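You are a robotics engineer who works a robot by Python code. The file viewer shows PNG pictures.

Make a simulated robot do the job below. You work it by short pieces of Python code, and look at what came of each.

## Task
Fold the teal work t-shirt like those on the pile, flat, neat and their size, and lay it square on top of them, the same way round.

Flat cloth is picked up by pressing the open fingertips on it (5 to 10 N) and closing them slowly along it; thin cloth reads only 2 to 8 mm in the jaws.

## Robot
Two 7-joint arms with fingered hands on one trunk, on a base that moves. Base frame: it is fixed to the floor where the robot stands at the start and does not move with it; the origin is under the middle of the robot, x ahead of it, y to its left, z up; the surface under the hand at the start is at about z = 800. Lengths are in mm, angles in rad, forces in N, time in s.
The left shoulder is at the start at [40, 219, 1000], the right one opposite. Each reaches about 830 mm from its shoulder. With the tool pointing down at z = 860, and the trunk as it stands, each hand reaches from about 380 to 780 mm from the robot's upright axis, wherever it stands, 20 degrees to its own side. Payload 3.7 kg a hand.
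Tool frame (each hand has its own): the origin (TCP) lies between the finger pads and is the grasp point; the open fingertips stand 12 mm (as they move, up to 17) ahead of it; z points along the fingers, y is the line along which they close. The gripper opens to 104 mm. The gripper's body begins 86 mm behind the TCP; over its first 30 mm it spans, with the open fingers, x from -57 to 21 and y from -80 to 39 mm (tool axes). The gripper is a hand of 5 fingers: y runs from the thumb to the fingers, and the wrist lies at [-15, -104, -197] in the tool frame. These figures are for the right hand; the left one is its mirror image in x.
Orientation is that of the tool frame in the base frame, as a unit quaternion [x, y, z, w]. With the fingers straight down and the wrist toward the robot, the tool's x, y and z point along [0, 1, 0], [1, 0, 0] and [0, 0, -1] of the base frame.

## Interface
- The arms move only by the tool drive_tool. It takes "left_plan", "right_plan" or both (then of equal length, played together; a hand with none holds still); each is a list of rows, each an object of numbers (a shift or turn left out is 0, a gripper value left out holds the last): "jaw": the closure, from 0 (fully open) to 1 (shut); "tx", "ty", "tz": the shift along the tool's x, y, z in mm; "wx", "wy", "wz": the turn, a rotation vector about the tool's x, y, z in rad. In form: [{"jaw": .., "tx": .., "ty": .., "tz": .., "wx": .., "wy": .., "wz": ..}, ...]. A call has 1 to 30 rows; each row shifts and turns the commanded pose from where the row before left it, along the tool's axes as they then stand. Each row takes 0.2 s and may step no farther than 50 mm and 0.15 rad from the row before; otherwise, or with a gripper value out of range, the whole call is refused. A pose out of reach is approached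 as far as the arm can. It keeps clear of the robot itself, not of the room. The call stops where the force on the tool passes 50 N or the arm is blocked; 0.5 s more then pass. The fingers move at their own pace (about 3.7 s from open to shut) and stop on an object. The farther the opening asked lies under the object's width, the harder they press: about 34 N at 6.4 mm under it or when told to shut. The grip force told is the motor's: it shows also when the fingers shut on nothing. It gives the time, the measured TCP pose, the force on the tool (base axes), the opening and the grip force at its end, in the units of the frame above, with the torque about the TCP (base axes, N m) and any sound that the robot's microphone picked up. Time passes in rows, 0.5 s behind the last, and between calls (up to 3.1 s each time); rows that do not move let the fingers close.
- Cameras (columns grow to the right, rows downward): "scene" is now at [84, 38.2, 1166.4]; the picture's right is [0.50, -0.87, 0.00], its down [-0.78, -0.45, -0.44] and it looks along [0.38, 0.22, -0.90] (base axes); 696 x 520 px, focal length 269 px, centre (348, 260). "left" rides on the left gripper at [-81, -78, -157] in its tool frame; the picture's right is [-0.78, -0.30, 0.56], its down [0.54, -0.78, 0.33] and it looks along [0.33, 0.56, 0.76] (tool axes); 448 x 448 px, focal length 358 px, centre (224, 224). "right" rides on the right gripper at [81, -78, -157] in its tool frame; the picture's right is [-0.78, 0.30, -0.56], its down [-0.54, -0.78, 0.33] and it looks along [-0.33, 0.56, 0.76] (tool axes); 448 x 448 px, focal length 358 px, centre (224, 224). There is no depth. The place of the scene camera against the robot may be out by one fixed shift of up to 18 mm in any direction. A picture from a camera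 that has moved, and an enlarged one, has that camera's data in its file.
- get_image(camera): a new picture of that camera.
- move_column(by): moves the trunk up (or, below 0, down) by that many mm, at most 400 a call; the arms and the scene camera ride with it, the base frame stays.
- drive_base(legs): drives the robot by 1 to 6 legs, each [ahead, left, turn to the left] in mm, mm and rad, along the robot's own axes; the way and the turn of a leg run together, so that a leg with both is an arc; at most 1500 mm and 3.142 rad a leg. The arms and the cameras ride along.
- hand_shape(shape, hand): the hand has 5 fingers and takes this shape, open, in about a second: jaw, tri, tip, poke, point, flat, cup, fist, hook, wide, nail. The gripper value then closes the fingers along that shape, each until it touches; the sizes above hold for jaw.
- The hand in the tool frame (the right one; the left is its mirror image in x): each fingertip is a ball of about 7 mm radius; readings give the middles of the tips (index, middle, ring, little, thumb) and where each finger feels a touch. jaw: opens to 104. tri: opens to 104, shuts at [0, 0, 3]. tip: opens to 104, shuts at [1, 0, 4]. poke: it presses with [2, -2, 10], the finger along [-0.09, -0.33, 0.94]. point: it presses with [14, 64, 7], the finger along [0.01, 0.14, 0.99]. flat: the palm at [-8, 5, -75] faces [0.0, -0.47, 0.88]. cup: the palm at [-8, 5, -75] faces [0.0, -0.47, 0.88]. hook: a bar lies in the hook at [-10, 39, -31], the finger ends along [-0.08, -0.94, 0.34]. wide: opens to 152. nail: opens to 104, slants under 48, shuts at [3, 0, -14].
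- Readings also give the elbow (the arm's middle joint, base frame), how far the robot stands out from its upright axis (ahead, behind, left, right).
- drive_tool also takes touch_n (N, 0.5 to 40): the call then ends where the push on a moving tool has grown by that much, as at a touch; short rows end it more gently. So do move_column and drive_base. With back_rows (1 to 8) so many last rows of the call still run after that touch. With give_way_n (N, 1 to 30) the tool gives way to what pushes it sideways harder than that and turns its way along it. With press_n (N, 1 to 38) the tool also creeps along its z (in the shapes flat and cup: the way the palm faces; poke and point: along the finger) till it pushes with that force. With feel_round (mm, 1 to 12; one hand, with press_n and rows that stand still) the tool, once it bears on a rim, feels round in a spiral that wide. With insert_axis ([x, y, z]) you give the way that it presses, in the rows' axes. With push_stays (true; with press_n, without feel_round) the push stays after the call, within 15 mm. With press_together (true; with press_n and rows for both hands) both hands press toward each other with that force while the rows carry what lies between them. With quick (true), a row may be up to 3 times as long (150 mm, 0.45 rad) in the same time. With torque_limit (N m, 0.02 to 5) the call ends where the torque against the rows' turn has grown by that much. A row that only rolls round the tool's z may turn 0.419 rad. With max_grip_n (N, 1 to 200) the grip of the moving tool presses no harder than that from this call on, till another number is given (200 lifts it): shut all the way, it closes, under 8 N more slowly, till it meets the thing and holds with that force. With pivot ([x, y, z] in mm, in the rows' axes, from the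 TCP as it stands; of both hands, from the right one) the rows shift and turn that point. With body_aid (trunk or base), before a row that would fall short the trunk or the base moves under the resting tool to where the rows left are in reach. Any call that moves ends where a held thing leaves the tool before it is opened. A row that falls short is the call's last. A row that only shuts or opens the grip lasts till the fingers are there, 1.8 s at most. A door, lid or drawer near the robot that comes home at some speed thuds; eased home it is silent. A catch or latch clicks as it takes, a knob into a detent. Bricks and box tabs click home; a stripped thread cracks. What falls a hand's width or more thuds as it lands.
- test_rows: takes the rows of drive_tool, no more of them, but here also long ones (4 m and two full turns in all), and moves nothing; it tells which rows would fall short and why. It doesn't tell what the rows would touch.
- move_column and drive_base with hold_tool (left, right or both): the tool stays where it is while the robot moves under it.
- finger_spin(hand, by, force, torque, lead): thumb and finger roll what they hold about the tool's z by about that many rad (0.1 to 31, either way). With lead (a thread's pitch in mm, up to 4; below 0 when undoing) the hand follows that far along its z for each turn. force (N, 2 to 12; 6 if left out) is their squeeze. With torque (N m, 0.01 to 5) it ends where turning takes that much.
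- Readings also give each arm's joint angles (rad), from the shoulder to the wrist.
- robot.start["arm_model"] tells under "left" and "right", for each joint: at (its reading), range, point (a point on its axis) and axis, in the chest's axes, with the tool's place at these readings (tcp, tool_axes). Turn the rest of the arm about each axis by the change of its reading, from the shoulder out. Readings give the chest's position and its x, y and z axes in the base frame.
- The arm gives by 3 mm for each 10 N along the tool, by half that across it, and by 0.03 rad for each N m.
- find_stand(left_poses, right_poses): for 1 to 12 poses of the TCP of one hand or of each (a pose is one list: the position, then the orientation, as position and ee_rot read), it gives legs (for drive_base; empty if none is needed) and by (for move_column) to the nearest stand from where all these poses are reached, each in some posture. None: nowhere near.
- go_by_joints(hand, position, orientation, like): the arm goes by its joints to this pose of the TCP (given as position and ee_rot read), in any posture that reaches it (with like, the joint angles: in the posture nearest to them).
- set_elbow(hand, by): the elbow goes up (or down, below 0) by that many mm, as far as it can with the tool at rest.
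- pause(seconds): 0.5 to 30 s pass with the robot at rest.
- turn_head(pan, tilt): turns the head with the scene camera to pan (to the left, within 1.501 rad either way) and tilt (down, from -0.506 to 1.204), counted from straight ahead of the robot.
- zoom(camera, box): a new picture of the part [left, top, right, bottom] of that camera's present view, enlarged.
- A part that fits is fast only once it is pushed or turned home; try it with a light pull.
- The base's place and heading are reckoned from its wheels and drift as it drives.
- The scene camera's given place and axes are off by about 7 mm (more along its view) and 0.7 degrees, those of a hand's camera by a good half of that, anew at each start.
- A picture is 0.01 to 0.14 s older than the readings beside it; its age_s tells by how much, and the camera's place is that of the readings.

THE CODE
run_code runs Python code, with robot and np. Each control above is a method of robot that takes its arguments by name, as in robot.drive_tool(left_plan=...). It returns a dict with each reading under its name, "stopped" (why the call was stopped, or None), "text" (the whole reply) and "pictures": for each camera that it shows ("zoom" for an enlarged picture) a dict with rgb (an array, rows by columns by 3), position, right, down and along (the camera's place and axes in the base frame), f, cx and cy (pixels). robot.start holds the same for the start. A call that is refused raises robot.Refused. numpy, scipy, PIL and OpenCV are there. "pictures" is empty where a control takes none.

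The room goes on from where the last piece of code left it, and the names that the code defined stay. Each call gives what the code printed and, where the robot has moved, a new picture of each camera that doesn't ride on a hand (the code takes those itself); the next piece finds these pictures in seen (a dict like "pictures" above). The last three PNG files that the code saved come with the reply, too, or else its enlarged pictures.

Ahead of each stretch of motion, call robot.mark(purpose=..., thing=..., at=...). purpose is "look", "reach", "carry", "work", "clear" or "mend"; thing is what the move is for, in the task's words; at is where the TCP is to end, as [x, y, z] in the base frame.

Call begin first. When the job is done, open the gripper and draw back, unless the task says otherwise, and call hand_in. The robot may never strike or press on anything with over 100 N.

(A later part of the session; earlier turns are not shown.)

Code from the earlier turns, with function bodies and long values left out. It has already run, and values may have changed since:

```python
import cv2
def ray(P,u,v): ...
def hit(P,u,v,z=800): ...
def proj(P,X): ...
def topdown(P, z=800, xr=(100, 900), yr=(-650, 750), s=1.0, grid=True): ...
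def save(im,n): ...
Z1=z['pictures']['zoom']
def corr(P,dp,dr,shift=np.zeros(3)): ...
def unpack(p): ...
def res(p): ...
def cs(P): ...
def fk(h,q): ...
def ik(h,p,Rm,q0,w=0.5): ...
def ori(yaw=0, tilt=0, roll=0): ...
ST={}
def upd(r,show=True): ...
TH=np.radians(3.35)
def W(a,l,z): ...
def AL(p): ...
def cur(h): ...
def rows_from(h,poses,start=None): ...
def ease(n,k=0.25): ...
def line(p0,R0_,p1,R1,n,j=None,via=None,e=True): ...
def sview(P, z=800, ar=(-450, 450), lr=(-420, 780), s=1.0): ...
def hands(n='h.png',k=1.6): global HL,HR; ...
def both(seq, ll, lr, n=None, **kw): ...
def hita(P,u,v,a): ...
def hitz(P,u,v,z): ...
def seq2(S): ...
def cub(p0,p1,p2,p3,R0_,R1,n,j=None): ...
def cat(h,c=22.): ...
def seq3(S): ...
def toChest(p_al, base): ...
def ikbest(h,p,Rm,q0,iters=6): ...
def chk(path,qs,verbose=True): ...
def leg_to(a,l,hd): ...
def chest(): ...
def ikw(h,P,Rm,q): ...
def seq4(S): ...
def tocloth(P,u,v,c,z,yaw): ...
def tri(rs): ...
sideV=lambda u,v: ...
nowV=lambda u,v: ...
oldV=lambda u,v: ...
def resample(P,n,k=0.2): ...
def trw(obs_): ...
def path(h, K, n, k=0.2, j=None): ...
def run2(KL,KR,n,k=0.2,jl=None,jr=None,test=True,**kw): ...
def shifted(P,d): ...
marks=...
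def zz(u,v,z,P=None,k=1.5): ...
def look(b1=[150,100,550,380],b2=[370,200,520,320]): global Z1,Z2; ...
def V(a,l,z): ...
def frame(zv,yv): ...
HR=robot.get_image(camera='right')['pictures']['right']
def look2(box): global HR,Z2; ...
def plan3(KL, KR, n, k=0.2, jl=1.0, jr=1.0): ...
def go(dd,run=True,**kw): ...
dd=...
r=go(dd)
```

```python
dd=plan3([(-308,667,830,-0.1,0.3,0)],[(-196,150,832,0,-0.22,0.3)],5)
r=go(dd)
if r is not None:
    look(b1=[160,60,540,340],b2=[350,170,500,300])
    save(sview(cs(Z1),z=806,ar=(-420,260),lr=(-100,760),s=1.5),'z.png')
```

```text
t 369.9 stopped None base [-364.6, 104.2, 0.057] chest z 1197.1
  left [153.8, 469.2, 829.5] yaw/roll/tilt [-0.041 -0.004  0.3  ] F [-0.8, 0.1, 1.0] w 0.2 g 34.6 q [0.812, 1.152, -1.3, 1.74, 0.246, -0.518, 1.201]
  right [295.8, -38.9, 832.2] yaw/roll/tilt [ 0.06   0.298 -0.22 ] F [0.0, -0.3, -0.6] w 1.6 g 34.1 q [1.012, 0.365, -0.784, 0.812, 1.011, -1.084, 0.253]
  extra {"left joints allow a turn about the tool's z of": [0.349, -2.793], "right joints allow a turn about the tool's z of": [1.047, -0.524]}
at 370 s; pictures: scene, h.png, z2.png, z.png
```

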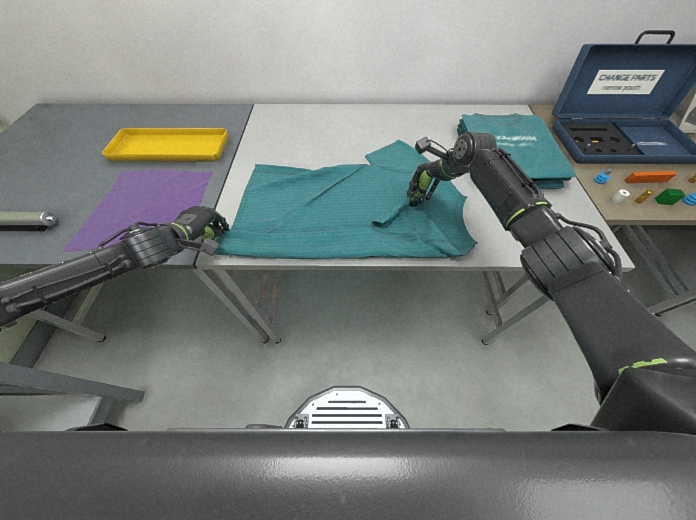

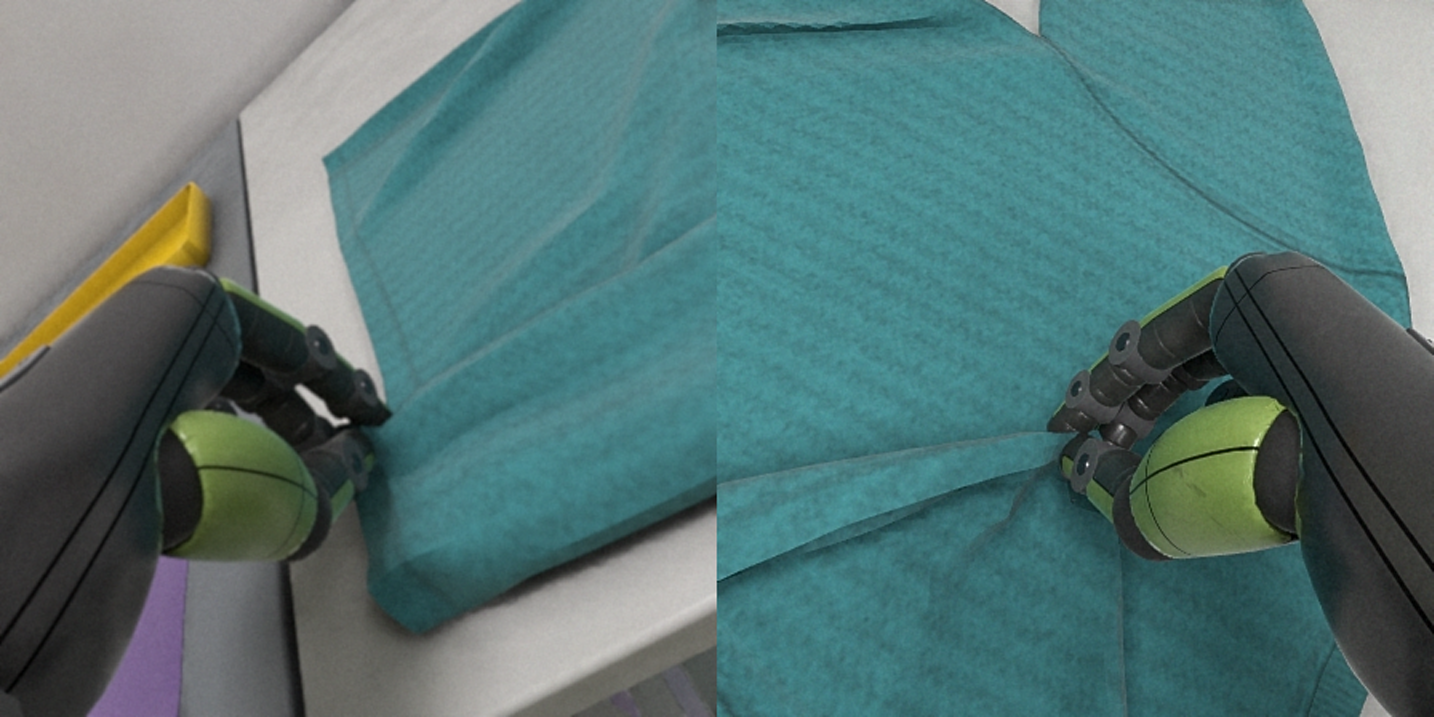

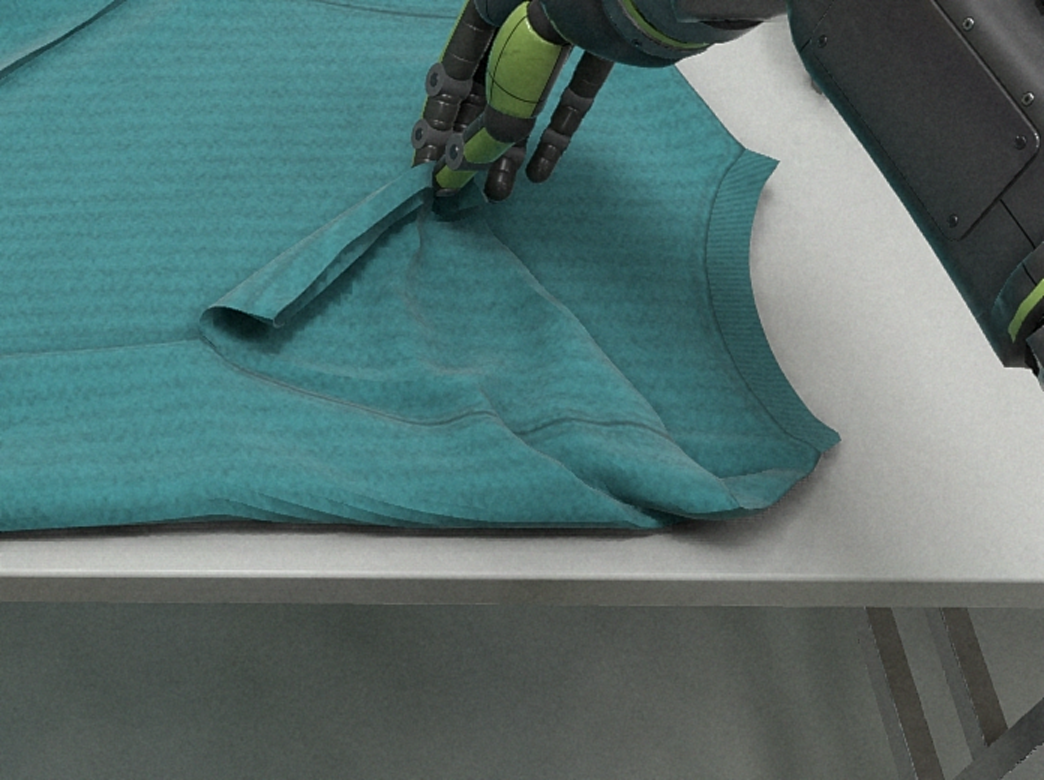

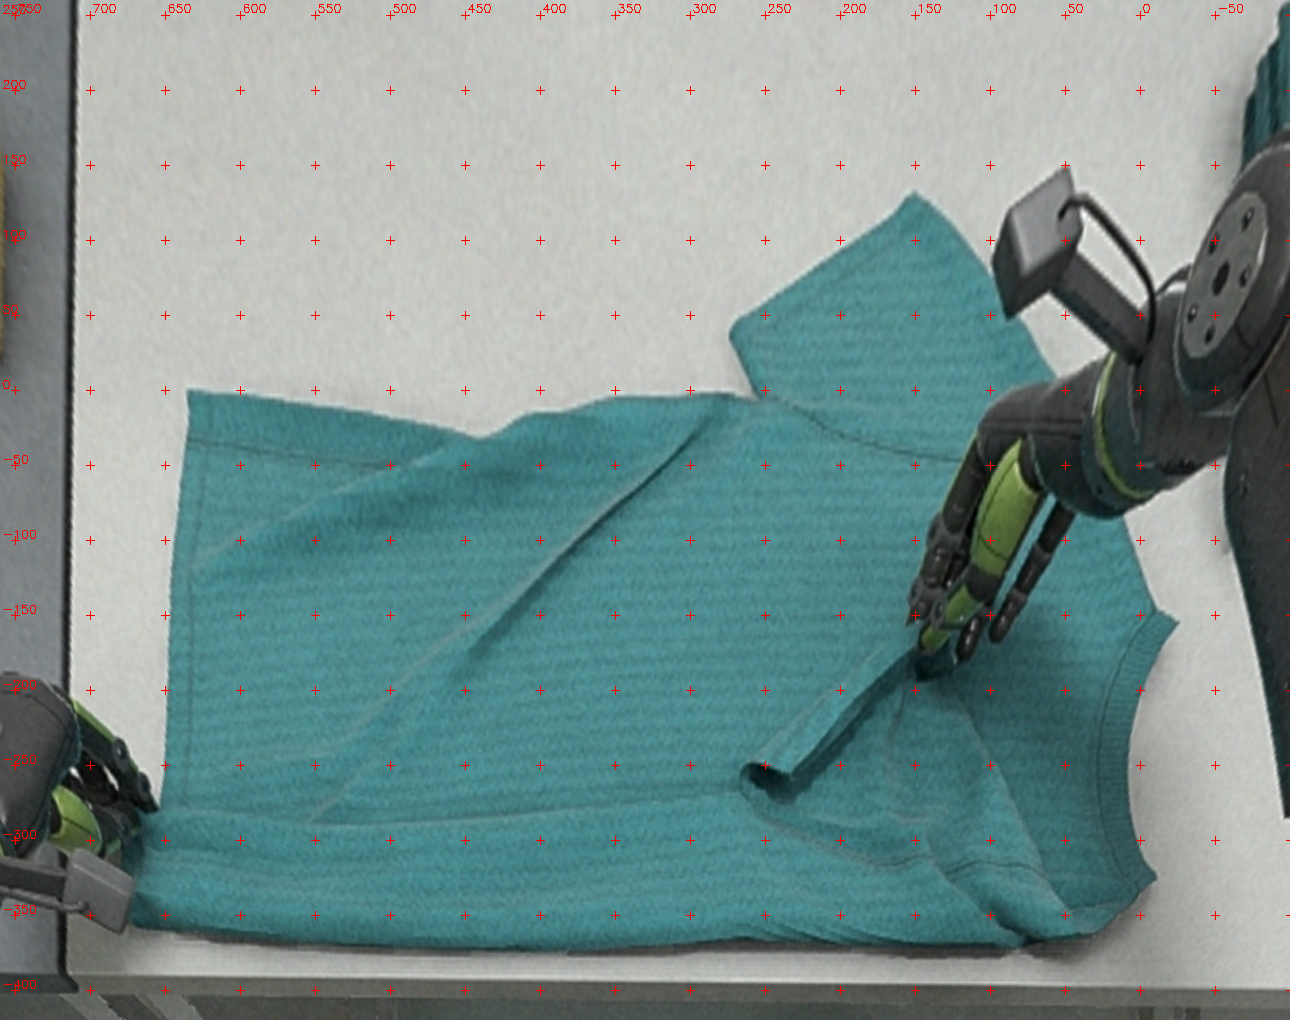

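```python
robot.mark(purpose='clear',thing='side A of the teal t-shirt',at=[float(x) for x in W(-130,150,900)])
pL,RL=cur('left'); pR,RR=cur('right')
J=[0.94,0.88,0.82,0.76,0.72,0.70,0.70,0.70,0.70,0.70,0.70]
Rp=[(pR+V(da,0,dz),RR,j) for (da,dz),j in zip([(2,-1),(5,-2),(8,-3),(12,-4),(18,-4),(28,-4),(40,-3),(50,3),(56,18),(60,42),(62,70)],J)]
Lp=[(pL+V(da,dl,dz),RL,j) for (da,dl,dz),j in zip([(1,0,0),(3,0,1),(5,1,2),(7,2,4),(9,5,8),(12,9,16),(16,13,28),(22,15,42),(30,15,56),(38,14,68),(44,12,76)],J)]
r=go(dict(left_plan=rows_from('left',Lp),right_plan=rows_from('right',Rp)))
if r is not None:
    look(b1=[160,60,540,340],b2=[350,170,500,300])
    save(sview(cs(Z1),z=806,ar=(-420,260),lr=(-100,760),s=1.5),'z.png')
```

```text
max step 28.1 0.0 right hand would fall short: row 7, 8 (row 7: the arm is stretched; short by 5.0 mm and 0.0 rad; no clear posture reaches the last pose from here; it does with the base 100.0 mm ahead and 0.0 to the left; it does with the tool turned by [0.035, -0.506, -0.157] rad about the base axes; with body_aid the robot looks for a place from which the rows are in reach)
left fingertips at the last pose, as now bent (base frame): [[213.0, 474.0, 905.0], [195.0, 493.0, 906.0], [199.0, 511.0, 906.0], [198.0, 525.0, 918.0], [202.0, 482.0, 910.0]]
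right fingertips at the last pose, as now bent (base frame): [[365.0, -27.0, 899.0], [365.0, -43.0, 894.0], [362.0, -62.0, 894.0], [367.0, -80.0, 900.0], [358.0, -36.0, 904.0]]
at 370 s; pictures: scene
```

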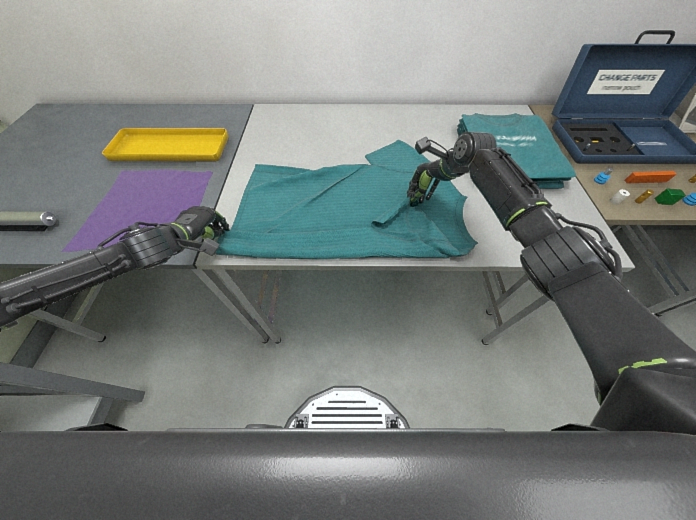

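```python
Rp=[(pR+V(da,0,dz),ori(TH,t_,0.3-0.02*i),j) for i,((da,dz),t_,j) in enumerate(zip([(2,-1),(5,-2),(8,-3),(12,-4),(18,-4),(28,-4),(40,-3),(50,3),(56,18),(60,42),(62,70)],[-0.21,-0.2,-0.18,-0.16,-0.12,-0.07,-0.01,0.05,0.1,0.15,0.18],J))]
r=go(dict(left_plan=rows_from('left',Lp),right_plan=rows_from('right',Rp)))
if r is not None:
    look(b1=[160,60,540,340],b2=[350,170,500,300])
    save(sview(cs(Z1),z=806,ar=(-420,260),lr=(-100,760),s=1.5),'z.png')
```

```text
t 373.6 stopped None base [-364.6, 104.2, 0.057] chest z 1197.1
  left [196.2, 483.4, 905.8] yaw/roll/tilt [-0.04  -0.002  0.301] F [-0.8, 0.2, 0.8] w 30.2 g 0.0 q [1.079, 1.157, -1.361, 1.696, 0.644, -0.569, 0.892]
  right [357.5, -36.4, 902.3] yaw/roll/tilt [0.056 0.097 0.179] F [0.2, -0.2, -0.1] w 30.2 g 0.0 q [1.038, 0.41, -0.89, 1.061, 0.595, -0.909, 0.592]
  extra {"left joints allow a turn about the tool's z of": [0.175, -2.967], "right joints allow a turn about the tool's z of": [1.222, -0.873]}
at 374 s; pictures: scene, h.png, z2.png, z.png
```

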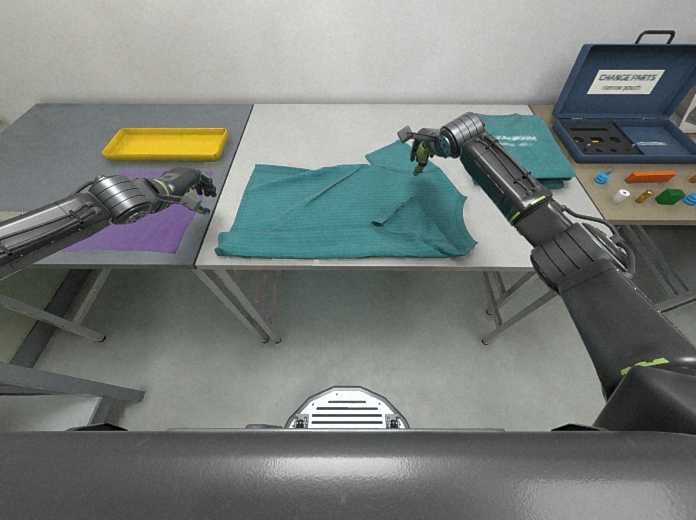

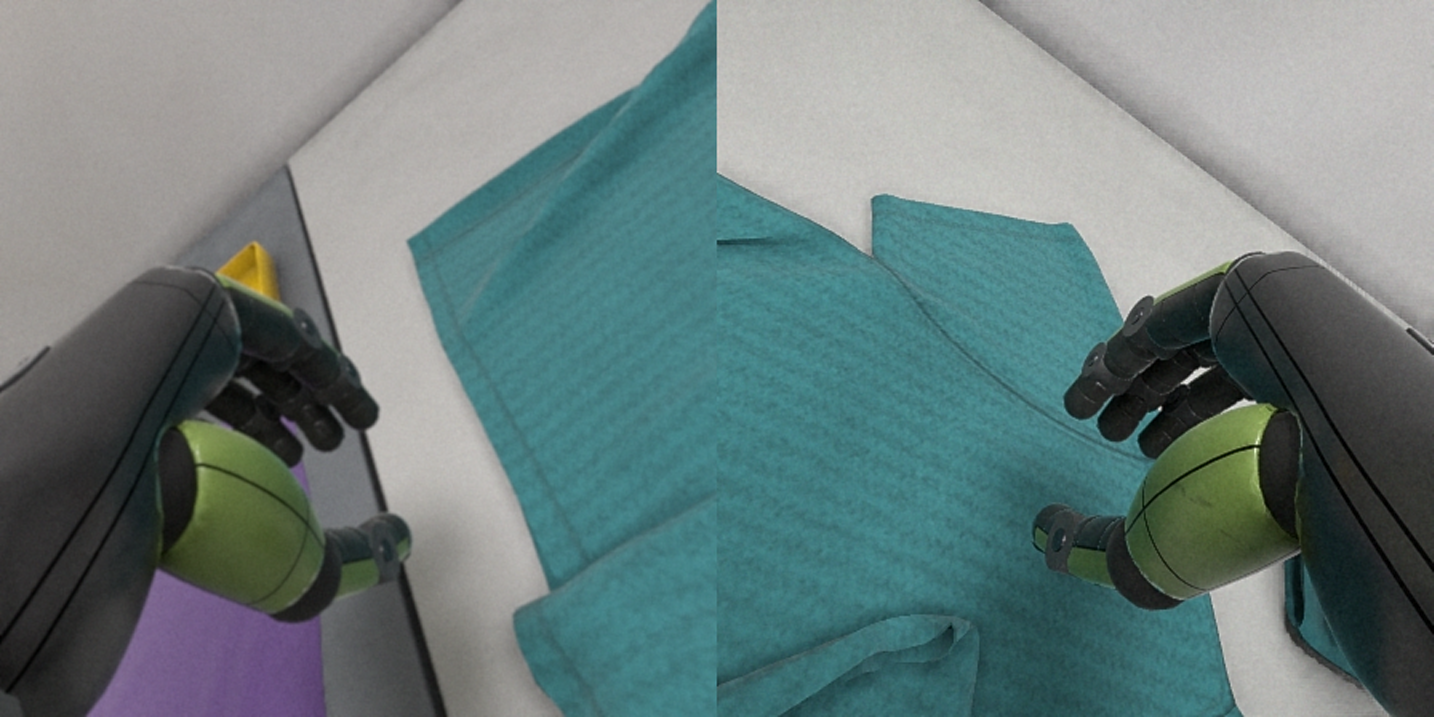

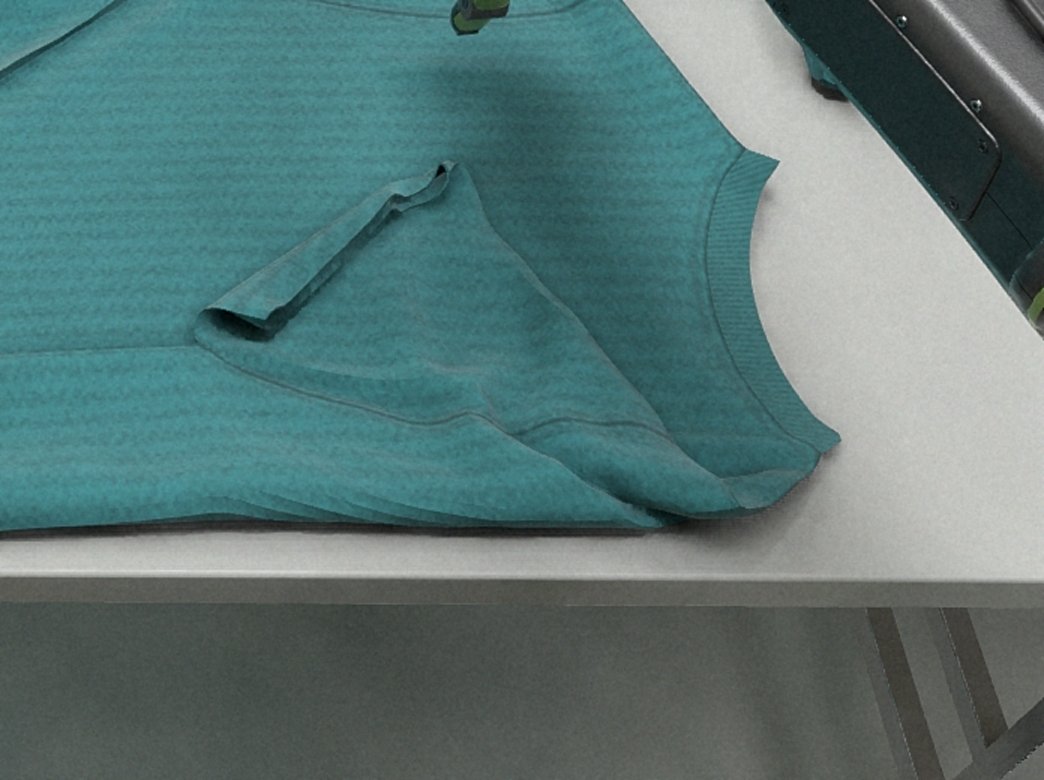

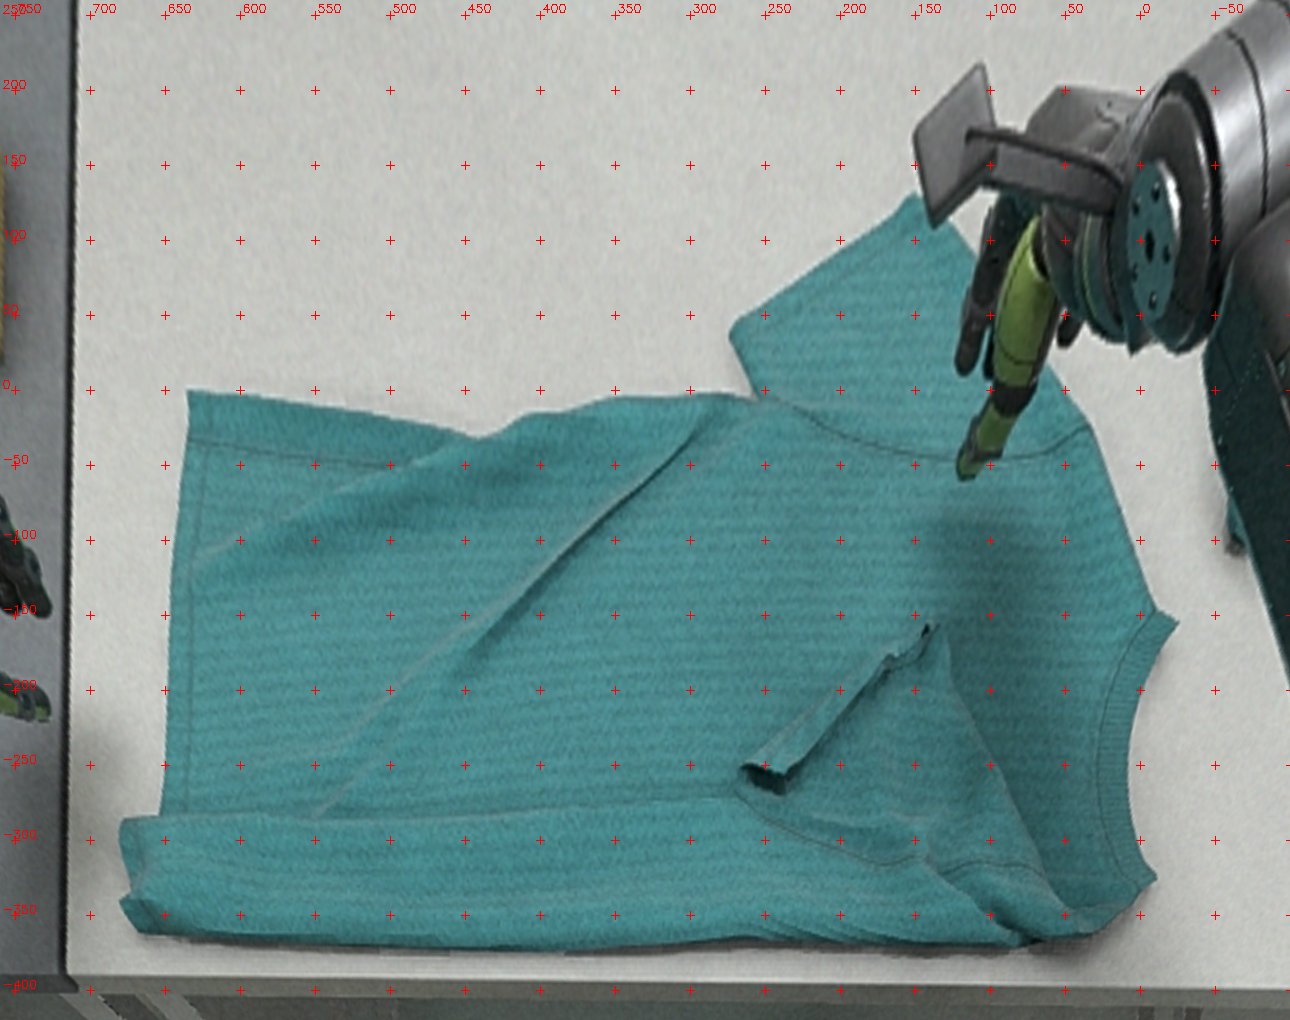

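```python
Zq=robot.zoom(camera='scene',box=[365,185,435,240])['pictures']['zoom']
g=((Zq['rgb']/255.)**0.7*255).astype(np.uint8); save(cv2.resize(g,None,fx=1.8,fy=1.8,interpolation=cv2.INTER_CUBIC),'z2.png')
Zr=robot.zoom(camera='right',box=[0,330,200,448])['pictures']['zoom']
g=((Zr['rgb']/255.)**0.7*255).astype(np.uint8); save(cv2.resize(g,None,fx=2.2,fy=2.2,interpolation=cv2.INTER_CUBIC),'z.png')
```

```text
at 374 s; pictures: z2.png, z.png
```

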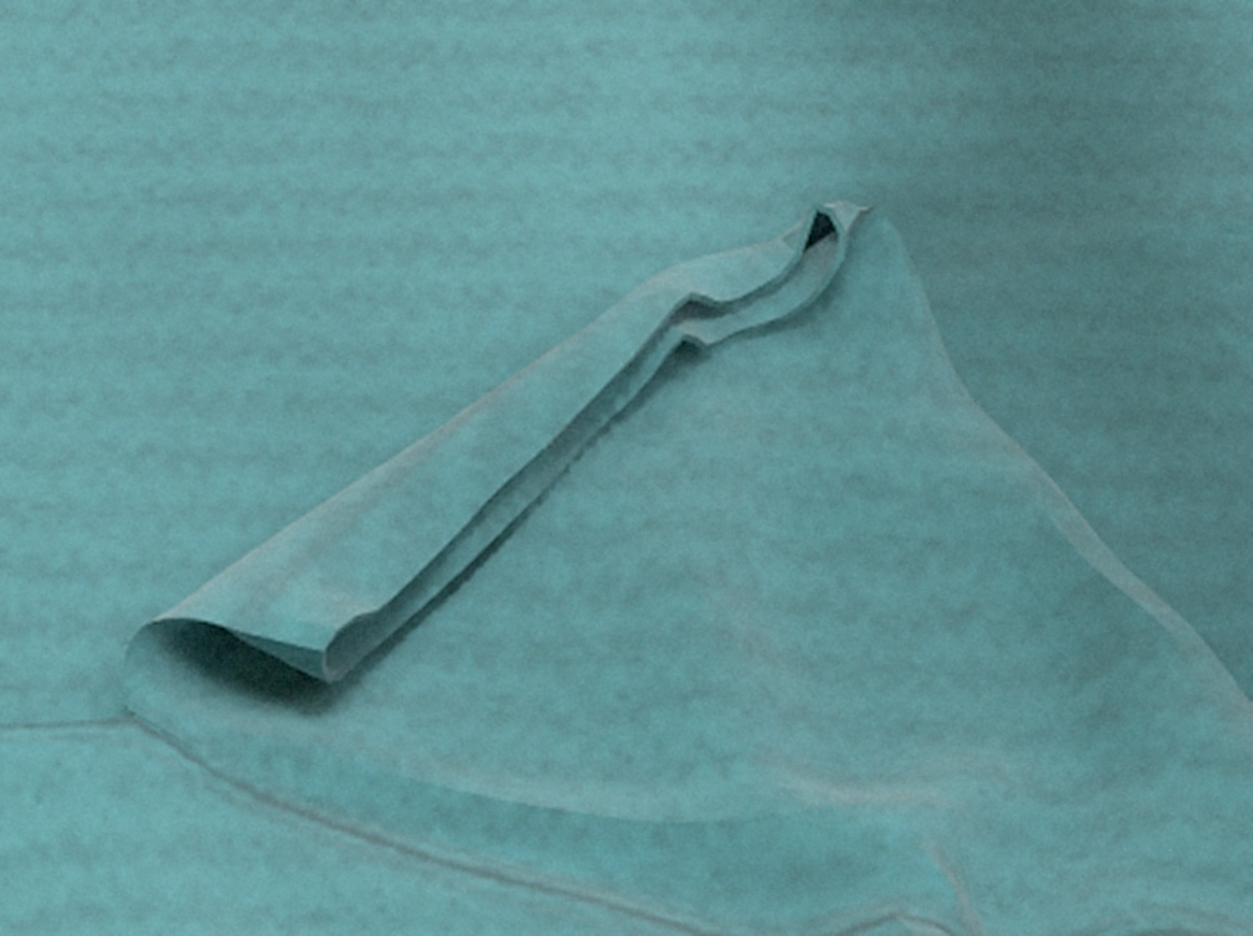

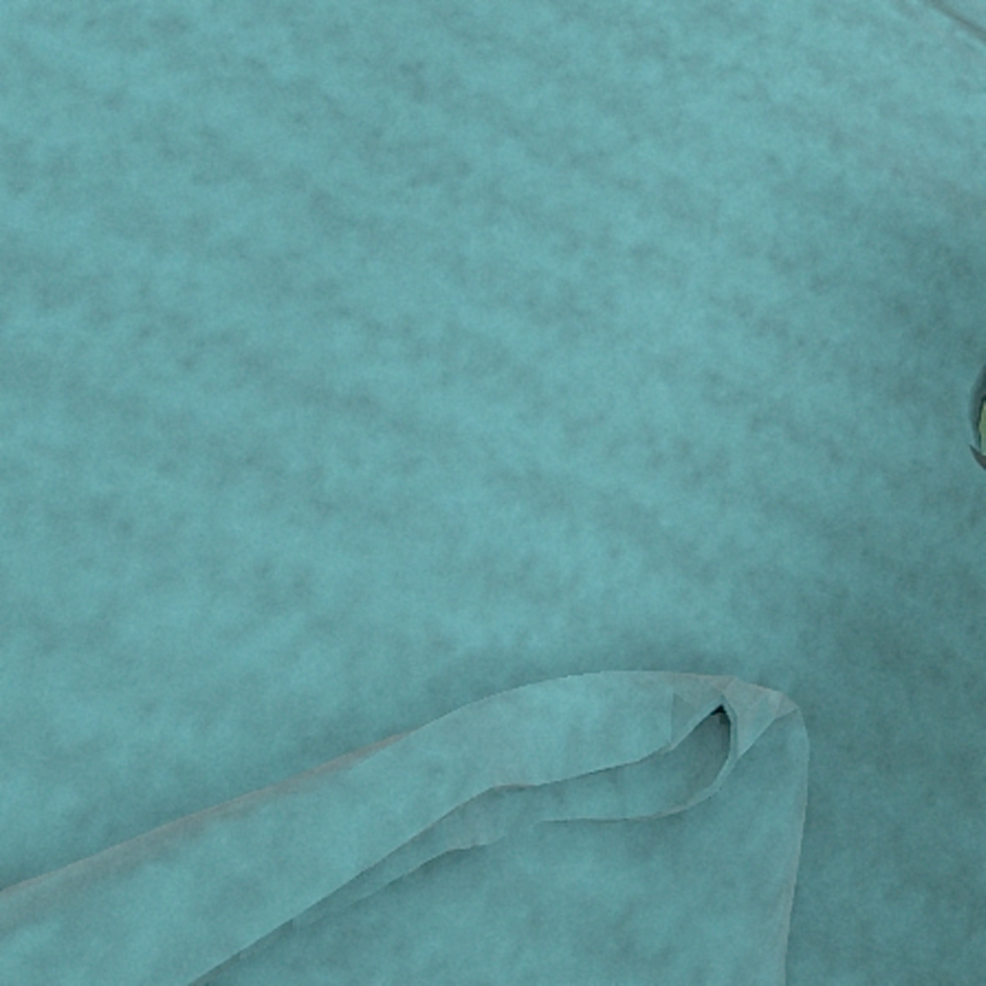

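```python
Zqc=cs(Zq)
for s_,r_ in [((693,293),(497,786)),((688,335),(462,848)),((822,210),(724,708))]:
    print(trw([(Zqc,s_[0]/1.8,s_[1]/1.8),(Zr,r_[0]/2.2,r_[1]/2.2)]))
for uv,z in [((328,680),815),((328,650),820),((150,622),822),((130,715),807),((520,500),815),((450,420),820)]: print(hitz(Zqc,uv[0]/1.8,uv[1]/1.8,z))
```

```text
(array([-186.,  170.,  817.]), [0, 0])
(array([-192.,  171.,  813.]), [1, 1])
(array([-170.,  147.,  820.]), [0, 0])
[-269.  238.  815.]
[-267.  239.  820.]
[-263.  267.  822.]
[-270.  269.  807.]
[-231.  204.  815.]
[-218.  215.  820.]
at 374 s; pictures: none, as the robot has not moved
```

```python
robot.mark(purpose='work',thing='rolled cuff of the teal t-shirt, stroking it flat',at=[float(x) for x in W(-204,263,818)])
p,R=cur('right'); Rs=ori(TH+0.66,0.03)
pl=line(p,R,W(-278,204,822),Rs,9,0.93,via=W(-290,190,900))
pl+=[(W(-272+0.79*s,209+0.61*s,817+dz),Rs,0.93) for s,dz in [(0,1),(14,0),(30,0),(46,0),(62,0),(76,1),(88,6),(96,24),(100,50)]]
r=go(dict(right_plan=rows_from('right',pl)))
if r is not None:
    look(b1=[160,60,540,340],b2=[340,160,490,290])
    save(sview(cs(Z1),z=806,ar=(-420,260),lr=(-100,760),s=1.5),'z.png')
```

```text
t 377.7 stopped None base [-364.6, 104.2, 0.057] chest z 1197.9
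  left [196.1, 483.4, 905.7] yaw/roll/tilt [-0.041 -0.004  0.3  ] F [-0.7, 0.2, 0.8] w 30.2 g 0.0 q [1.077, 1.157, -1.361, 1.696, 0.641, -0.569, 0.894]
  right [290.9, 81.0, 867.8] yaw/roll/tilt [0.717 0.003 0.036] F [-0.1, -0.3, -0.3] w 5.1 g 0.1 q [1.079, 0.288, -1.03, 1.004, 1.042, -0.932, -0.108]
  extra {"right joints allow a turn about the tool's z of": [1.745, -0.524]}
at 378 s; pictures: scene, h.png, z2.png, z.png
```

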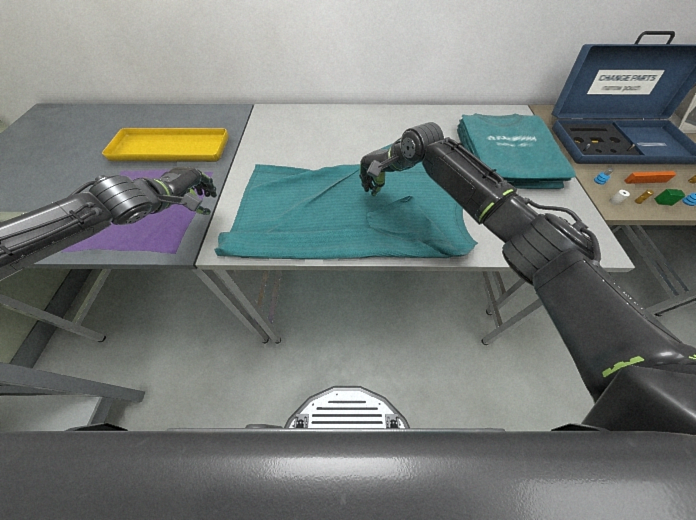

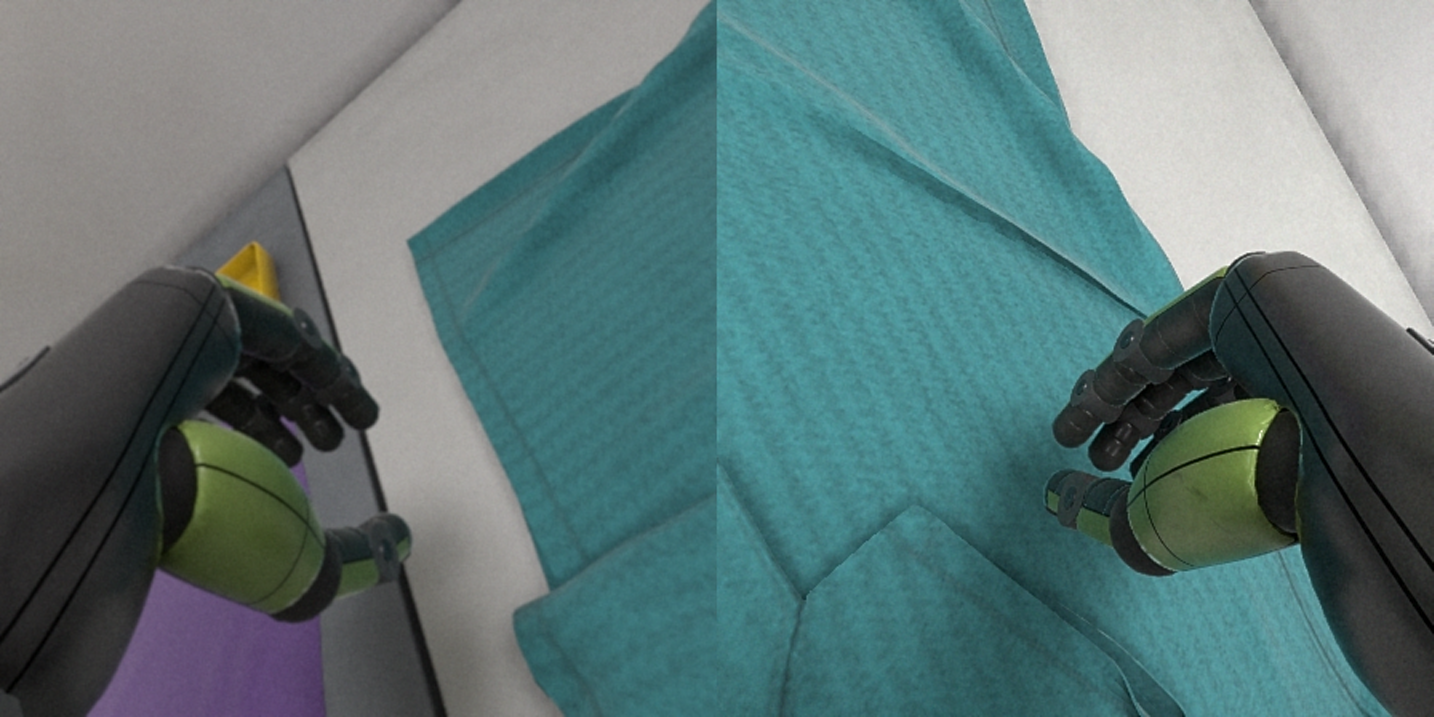

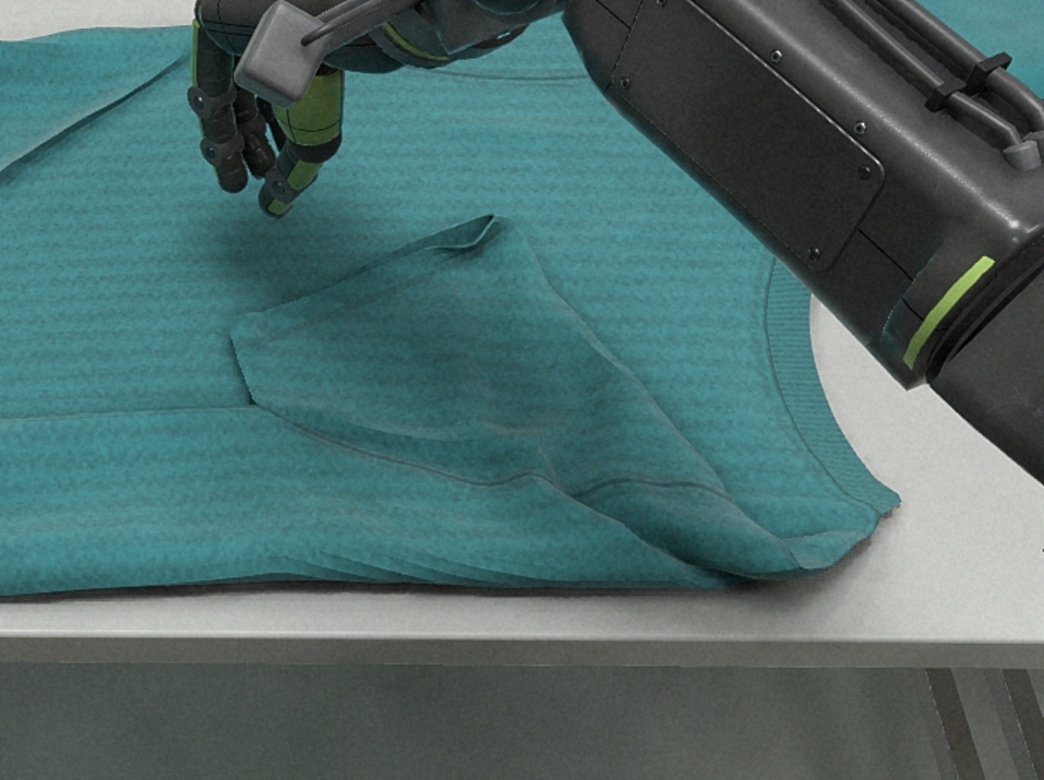

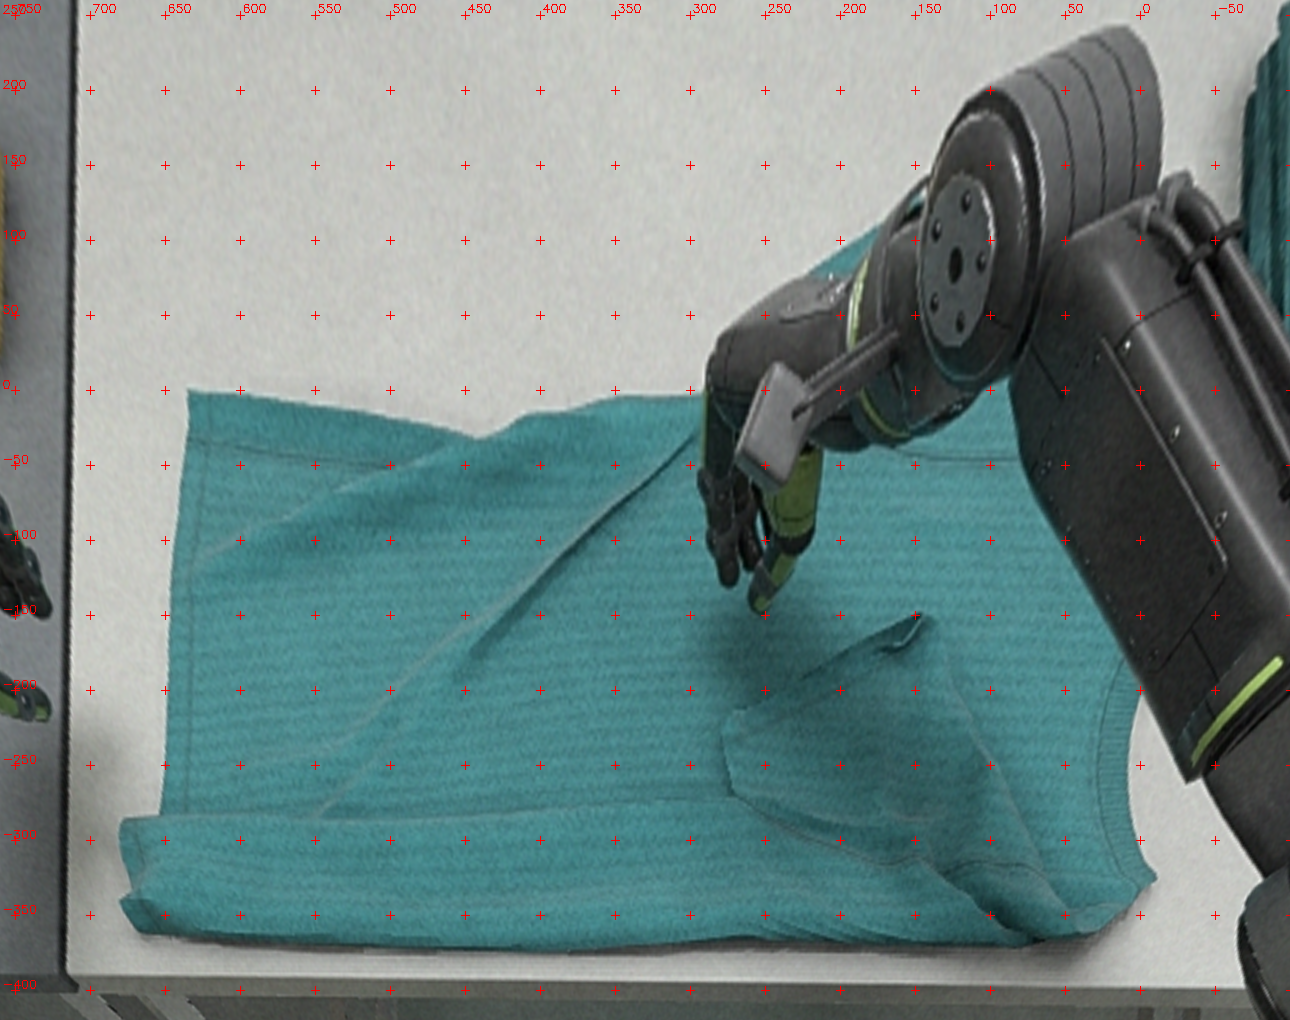

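```python
robot.mark(purpose='reach',thing='sleeve tip and hem corner of side B of the teal t-shirt',at=[float(x) for x in W(112,152,812)])
r=upd(robot.drive_base(legs=[leg_to(-540,345,0)]))
print(AL(cur('left')[0]),AL(cur('right')[0]),AL(np.r_[ST['robot x, y, heading'][:2],0]))
Z1=robot.zoom(camera='scene',box=[130,110,560,430])['pictures']['zoom']
save(sview(cs(Z1),z=804,ar=(-420,260),lr=(-100,760),s=1.5),'z.png')
```

```text
t 380.6 stopped None base [-65.4, 138.0, 0.054] chest z 1197.8
  left [498.6, 508.8, 905.6] yaw/roll/tilt [-0.047 -0.006  0.3  ] F [-0.8, 0.2, 0.7] w 30.2 g 0.0 q [1.077, 1.157, -1.361, 1.696, 0.641, -0.569, 0.894]
  right [591.8, 106.1, 868.0] yaw/roll/tilt [0.712 0.003 0.036] F [0.0, -0.4, -0.1] w 5.1 g 0.0 q [1.08, 0.286, -1.028, 1.002, 1.042, -0.932, -0.11]
[ 38.959 686.096] [108.468 278.638] [-545.745  348.887]
at 381 s; pictures: scene, z.png
```

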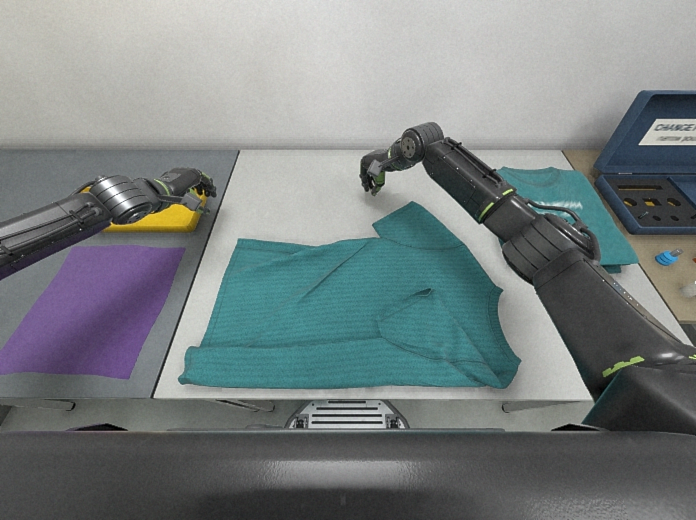

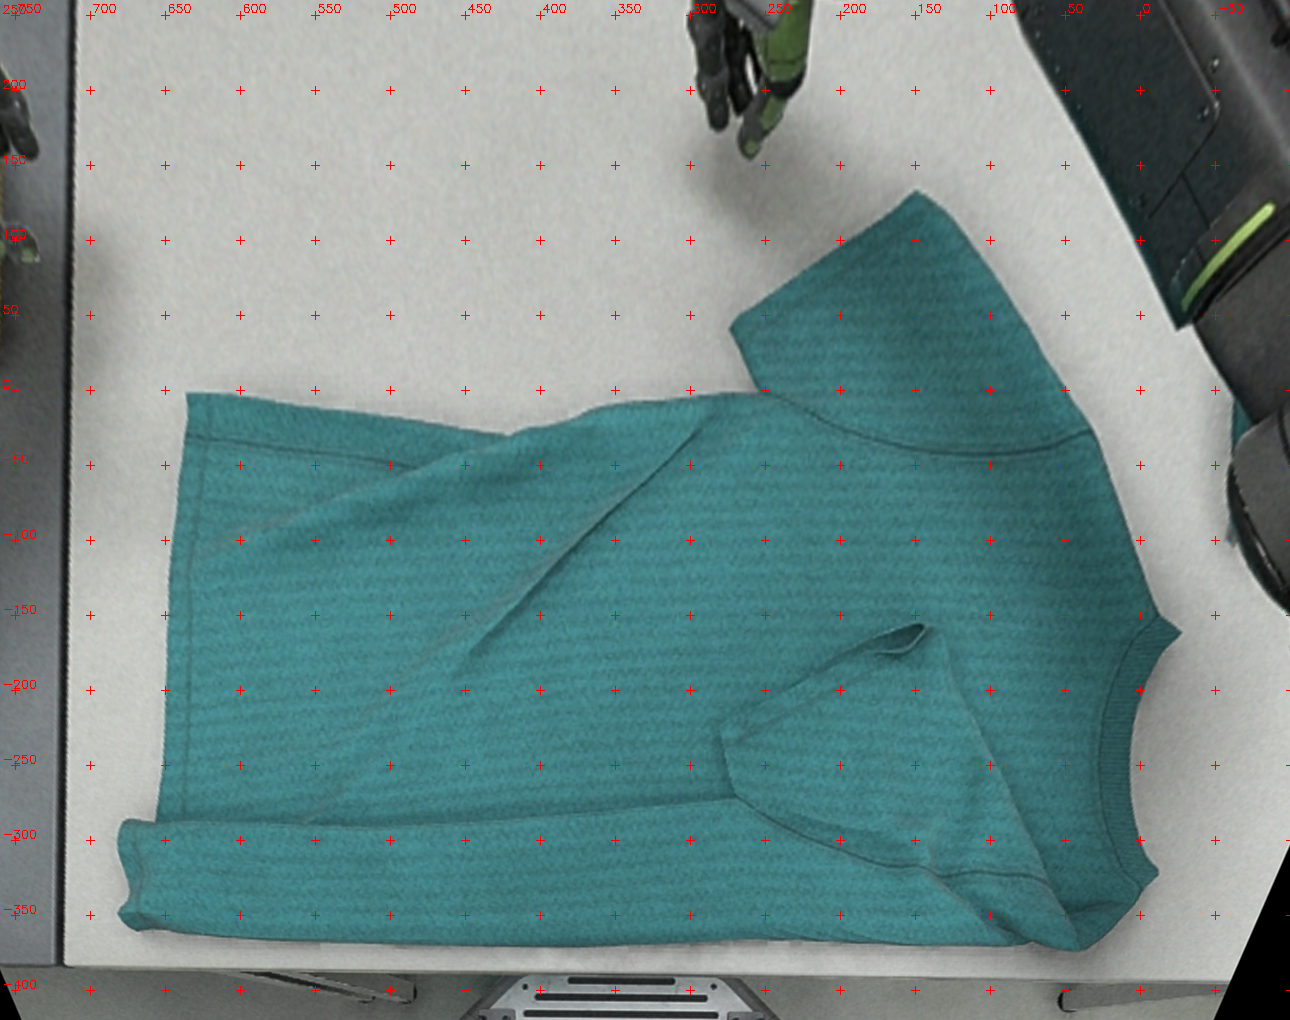

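```python
dd=plan3([(-23,616,838,0,0.0,0)],[(111,148,835,0,0.0,0)],8,jl=0.75,jr=0.77)
r=go(dd)
if r is not None:
    hands()
    save(np.hstack([marks('left',HL,803,(-80,40),(560,690),5),marks('right',HR,800,(50,170),(85,215),5)]),'z.png')
```

```text
t 382.7 stopped None base [-65.4, 138.0, 0.054] chest z 1197.8
  left [441.0, 435.0, 837.9] yaw/roll/tilt [0.059 0.004 0.002] F [-0.3, 0.0, 0.8] w 25.0 g 0.1 q [1.028, 1.002, -1.393, 1.796, 0.656, -0.963, 1.045]
  right [601.2, -24.6, 835.0] yaw/roll/tilt [ 0.058 -0.001 -0.001] F [-0.2, -0.6, -0.3] w 22.6 g 0.1 q [0.969, 0.452, -0.979, 1.134, 0.614, -1.03, 0.604]
  extra {"left joints allow a turn about the tool's z of": [3.142, -2.618], "right joints allow a turn about the tool's z of": [1.222, -1.047]}
at 383 s; pictures: scene, h.png, z.png
```

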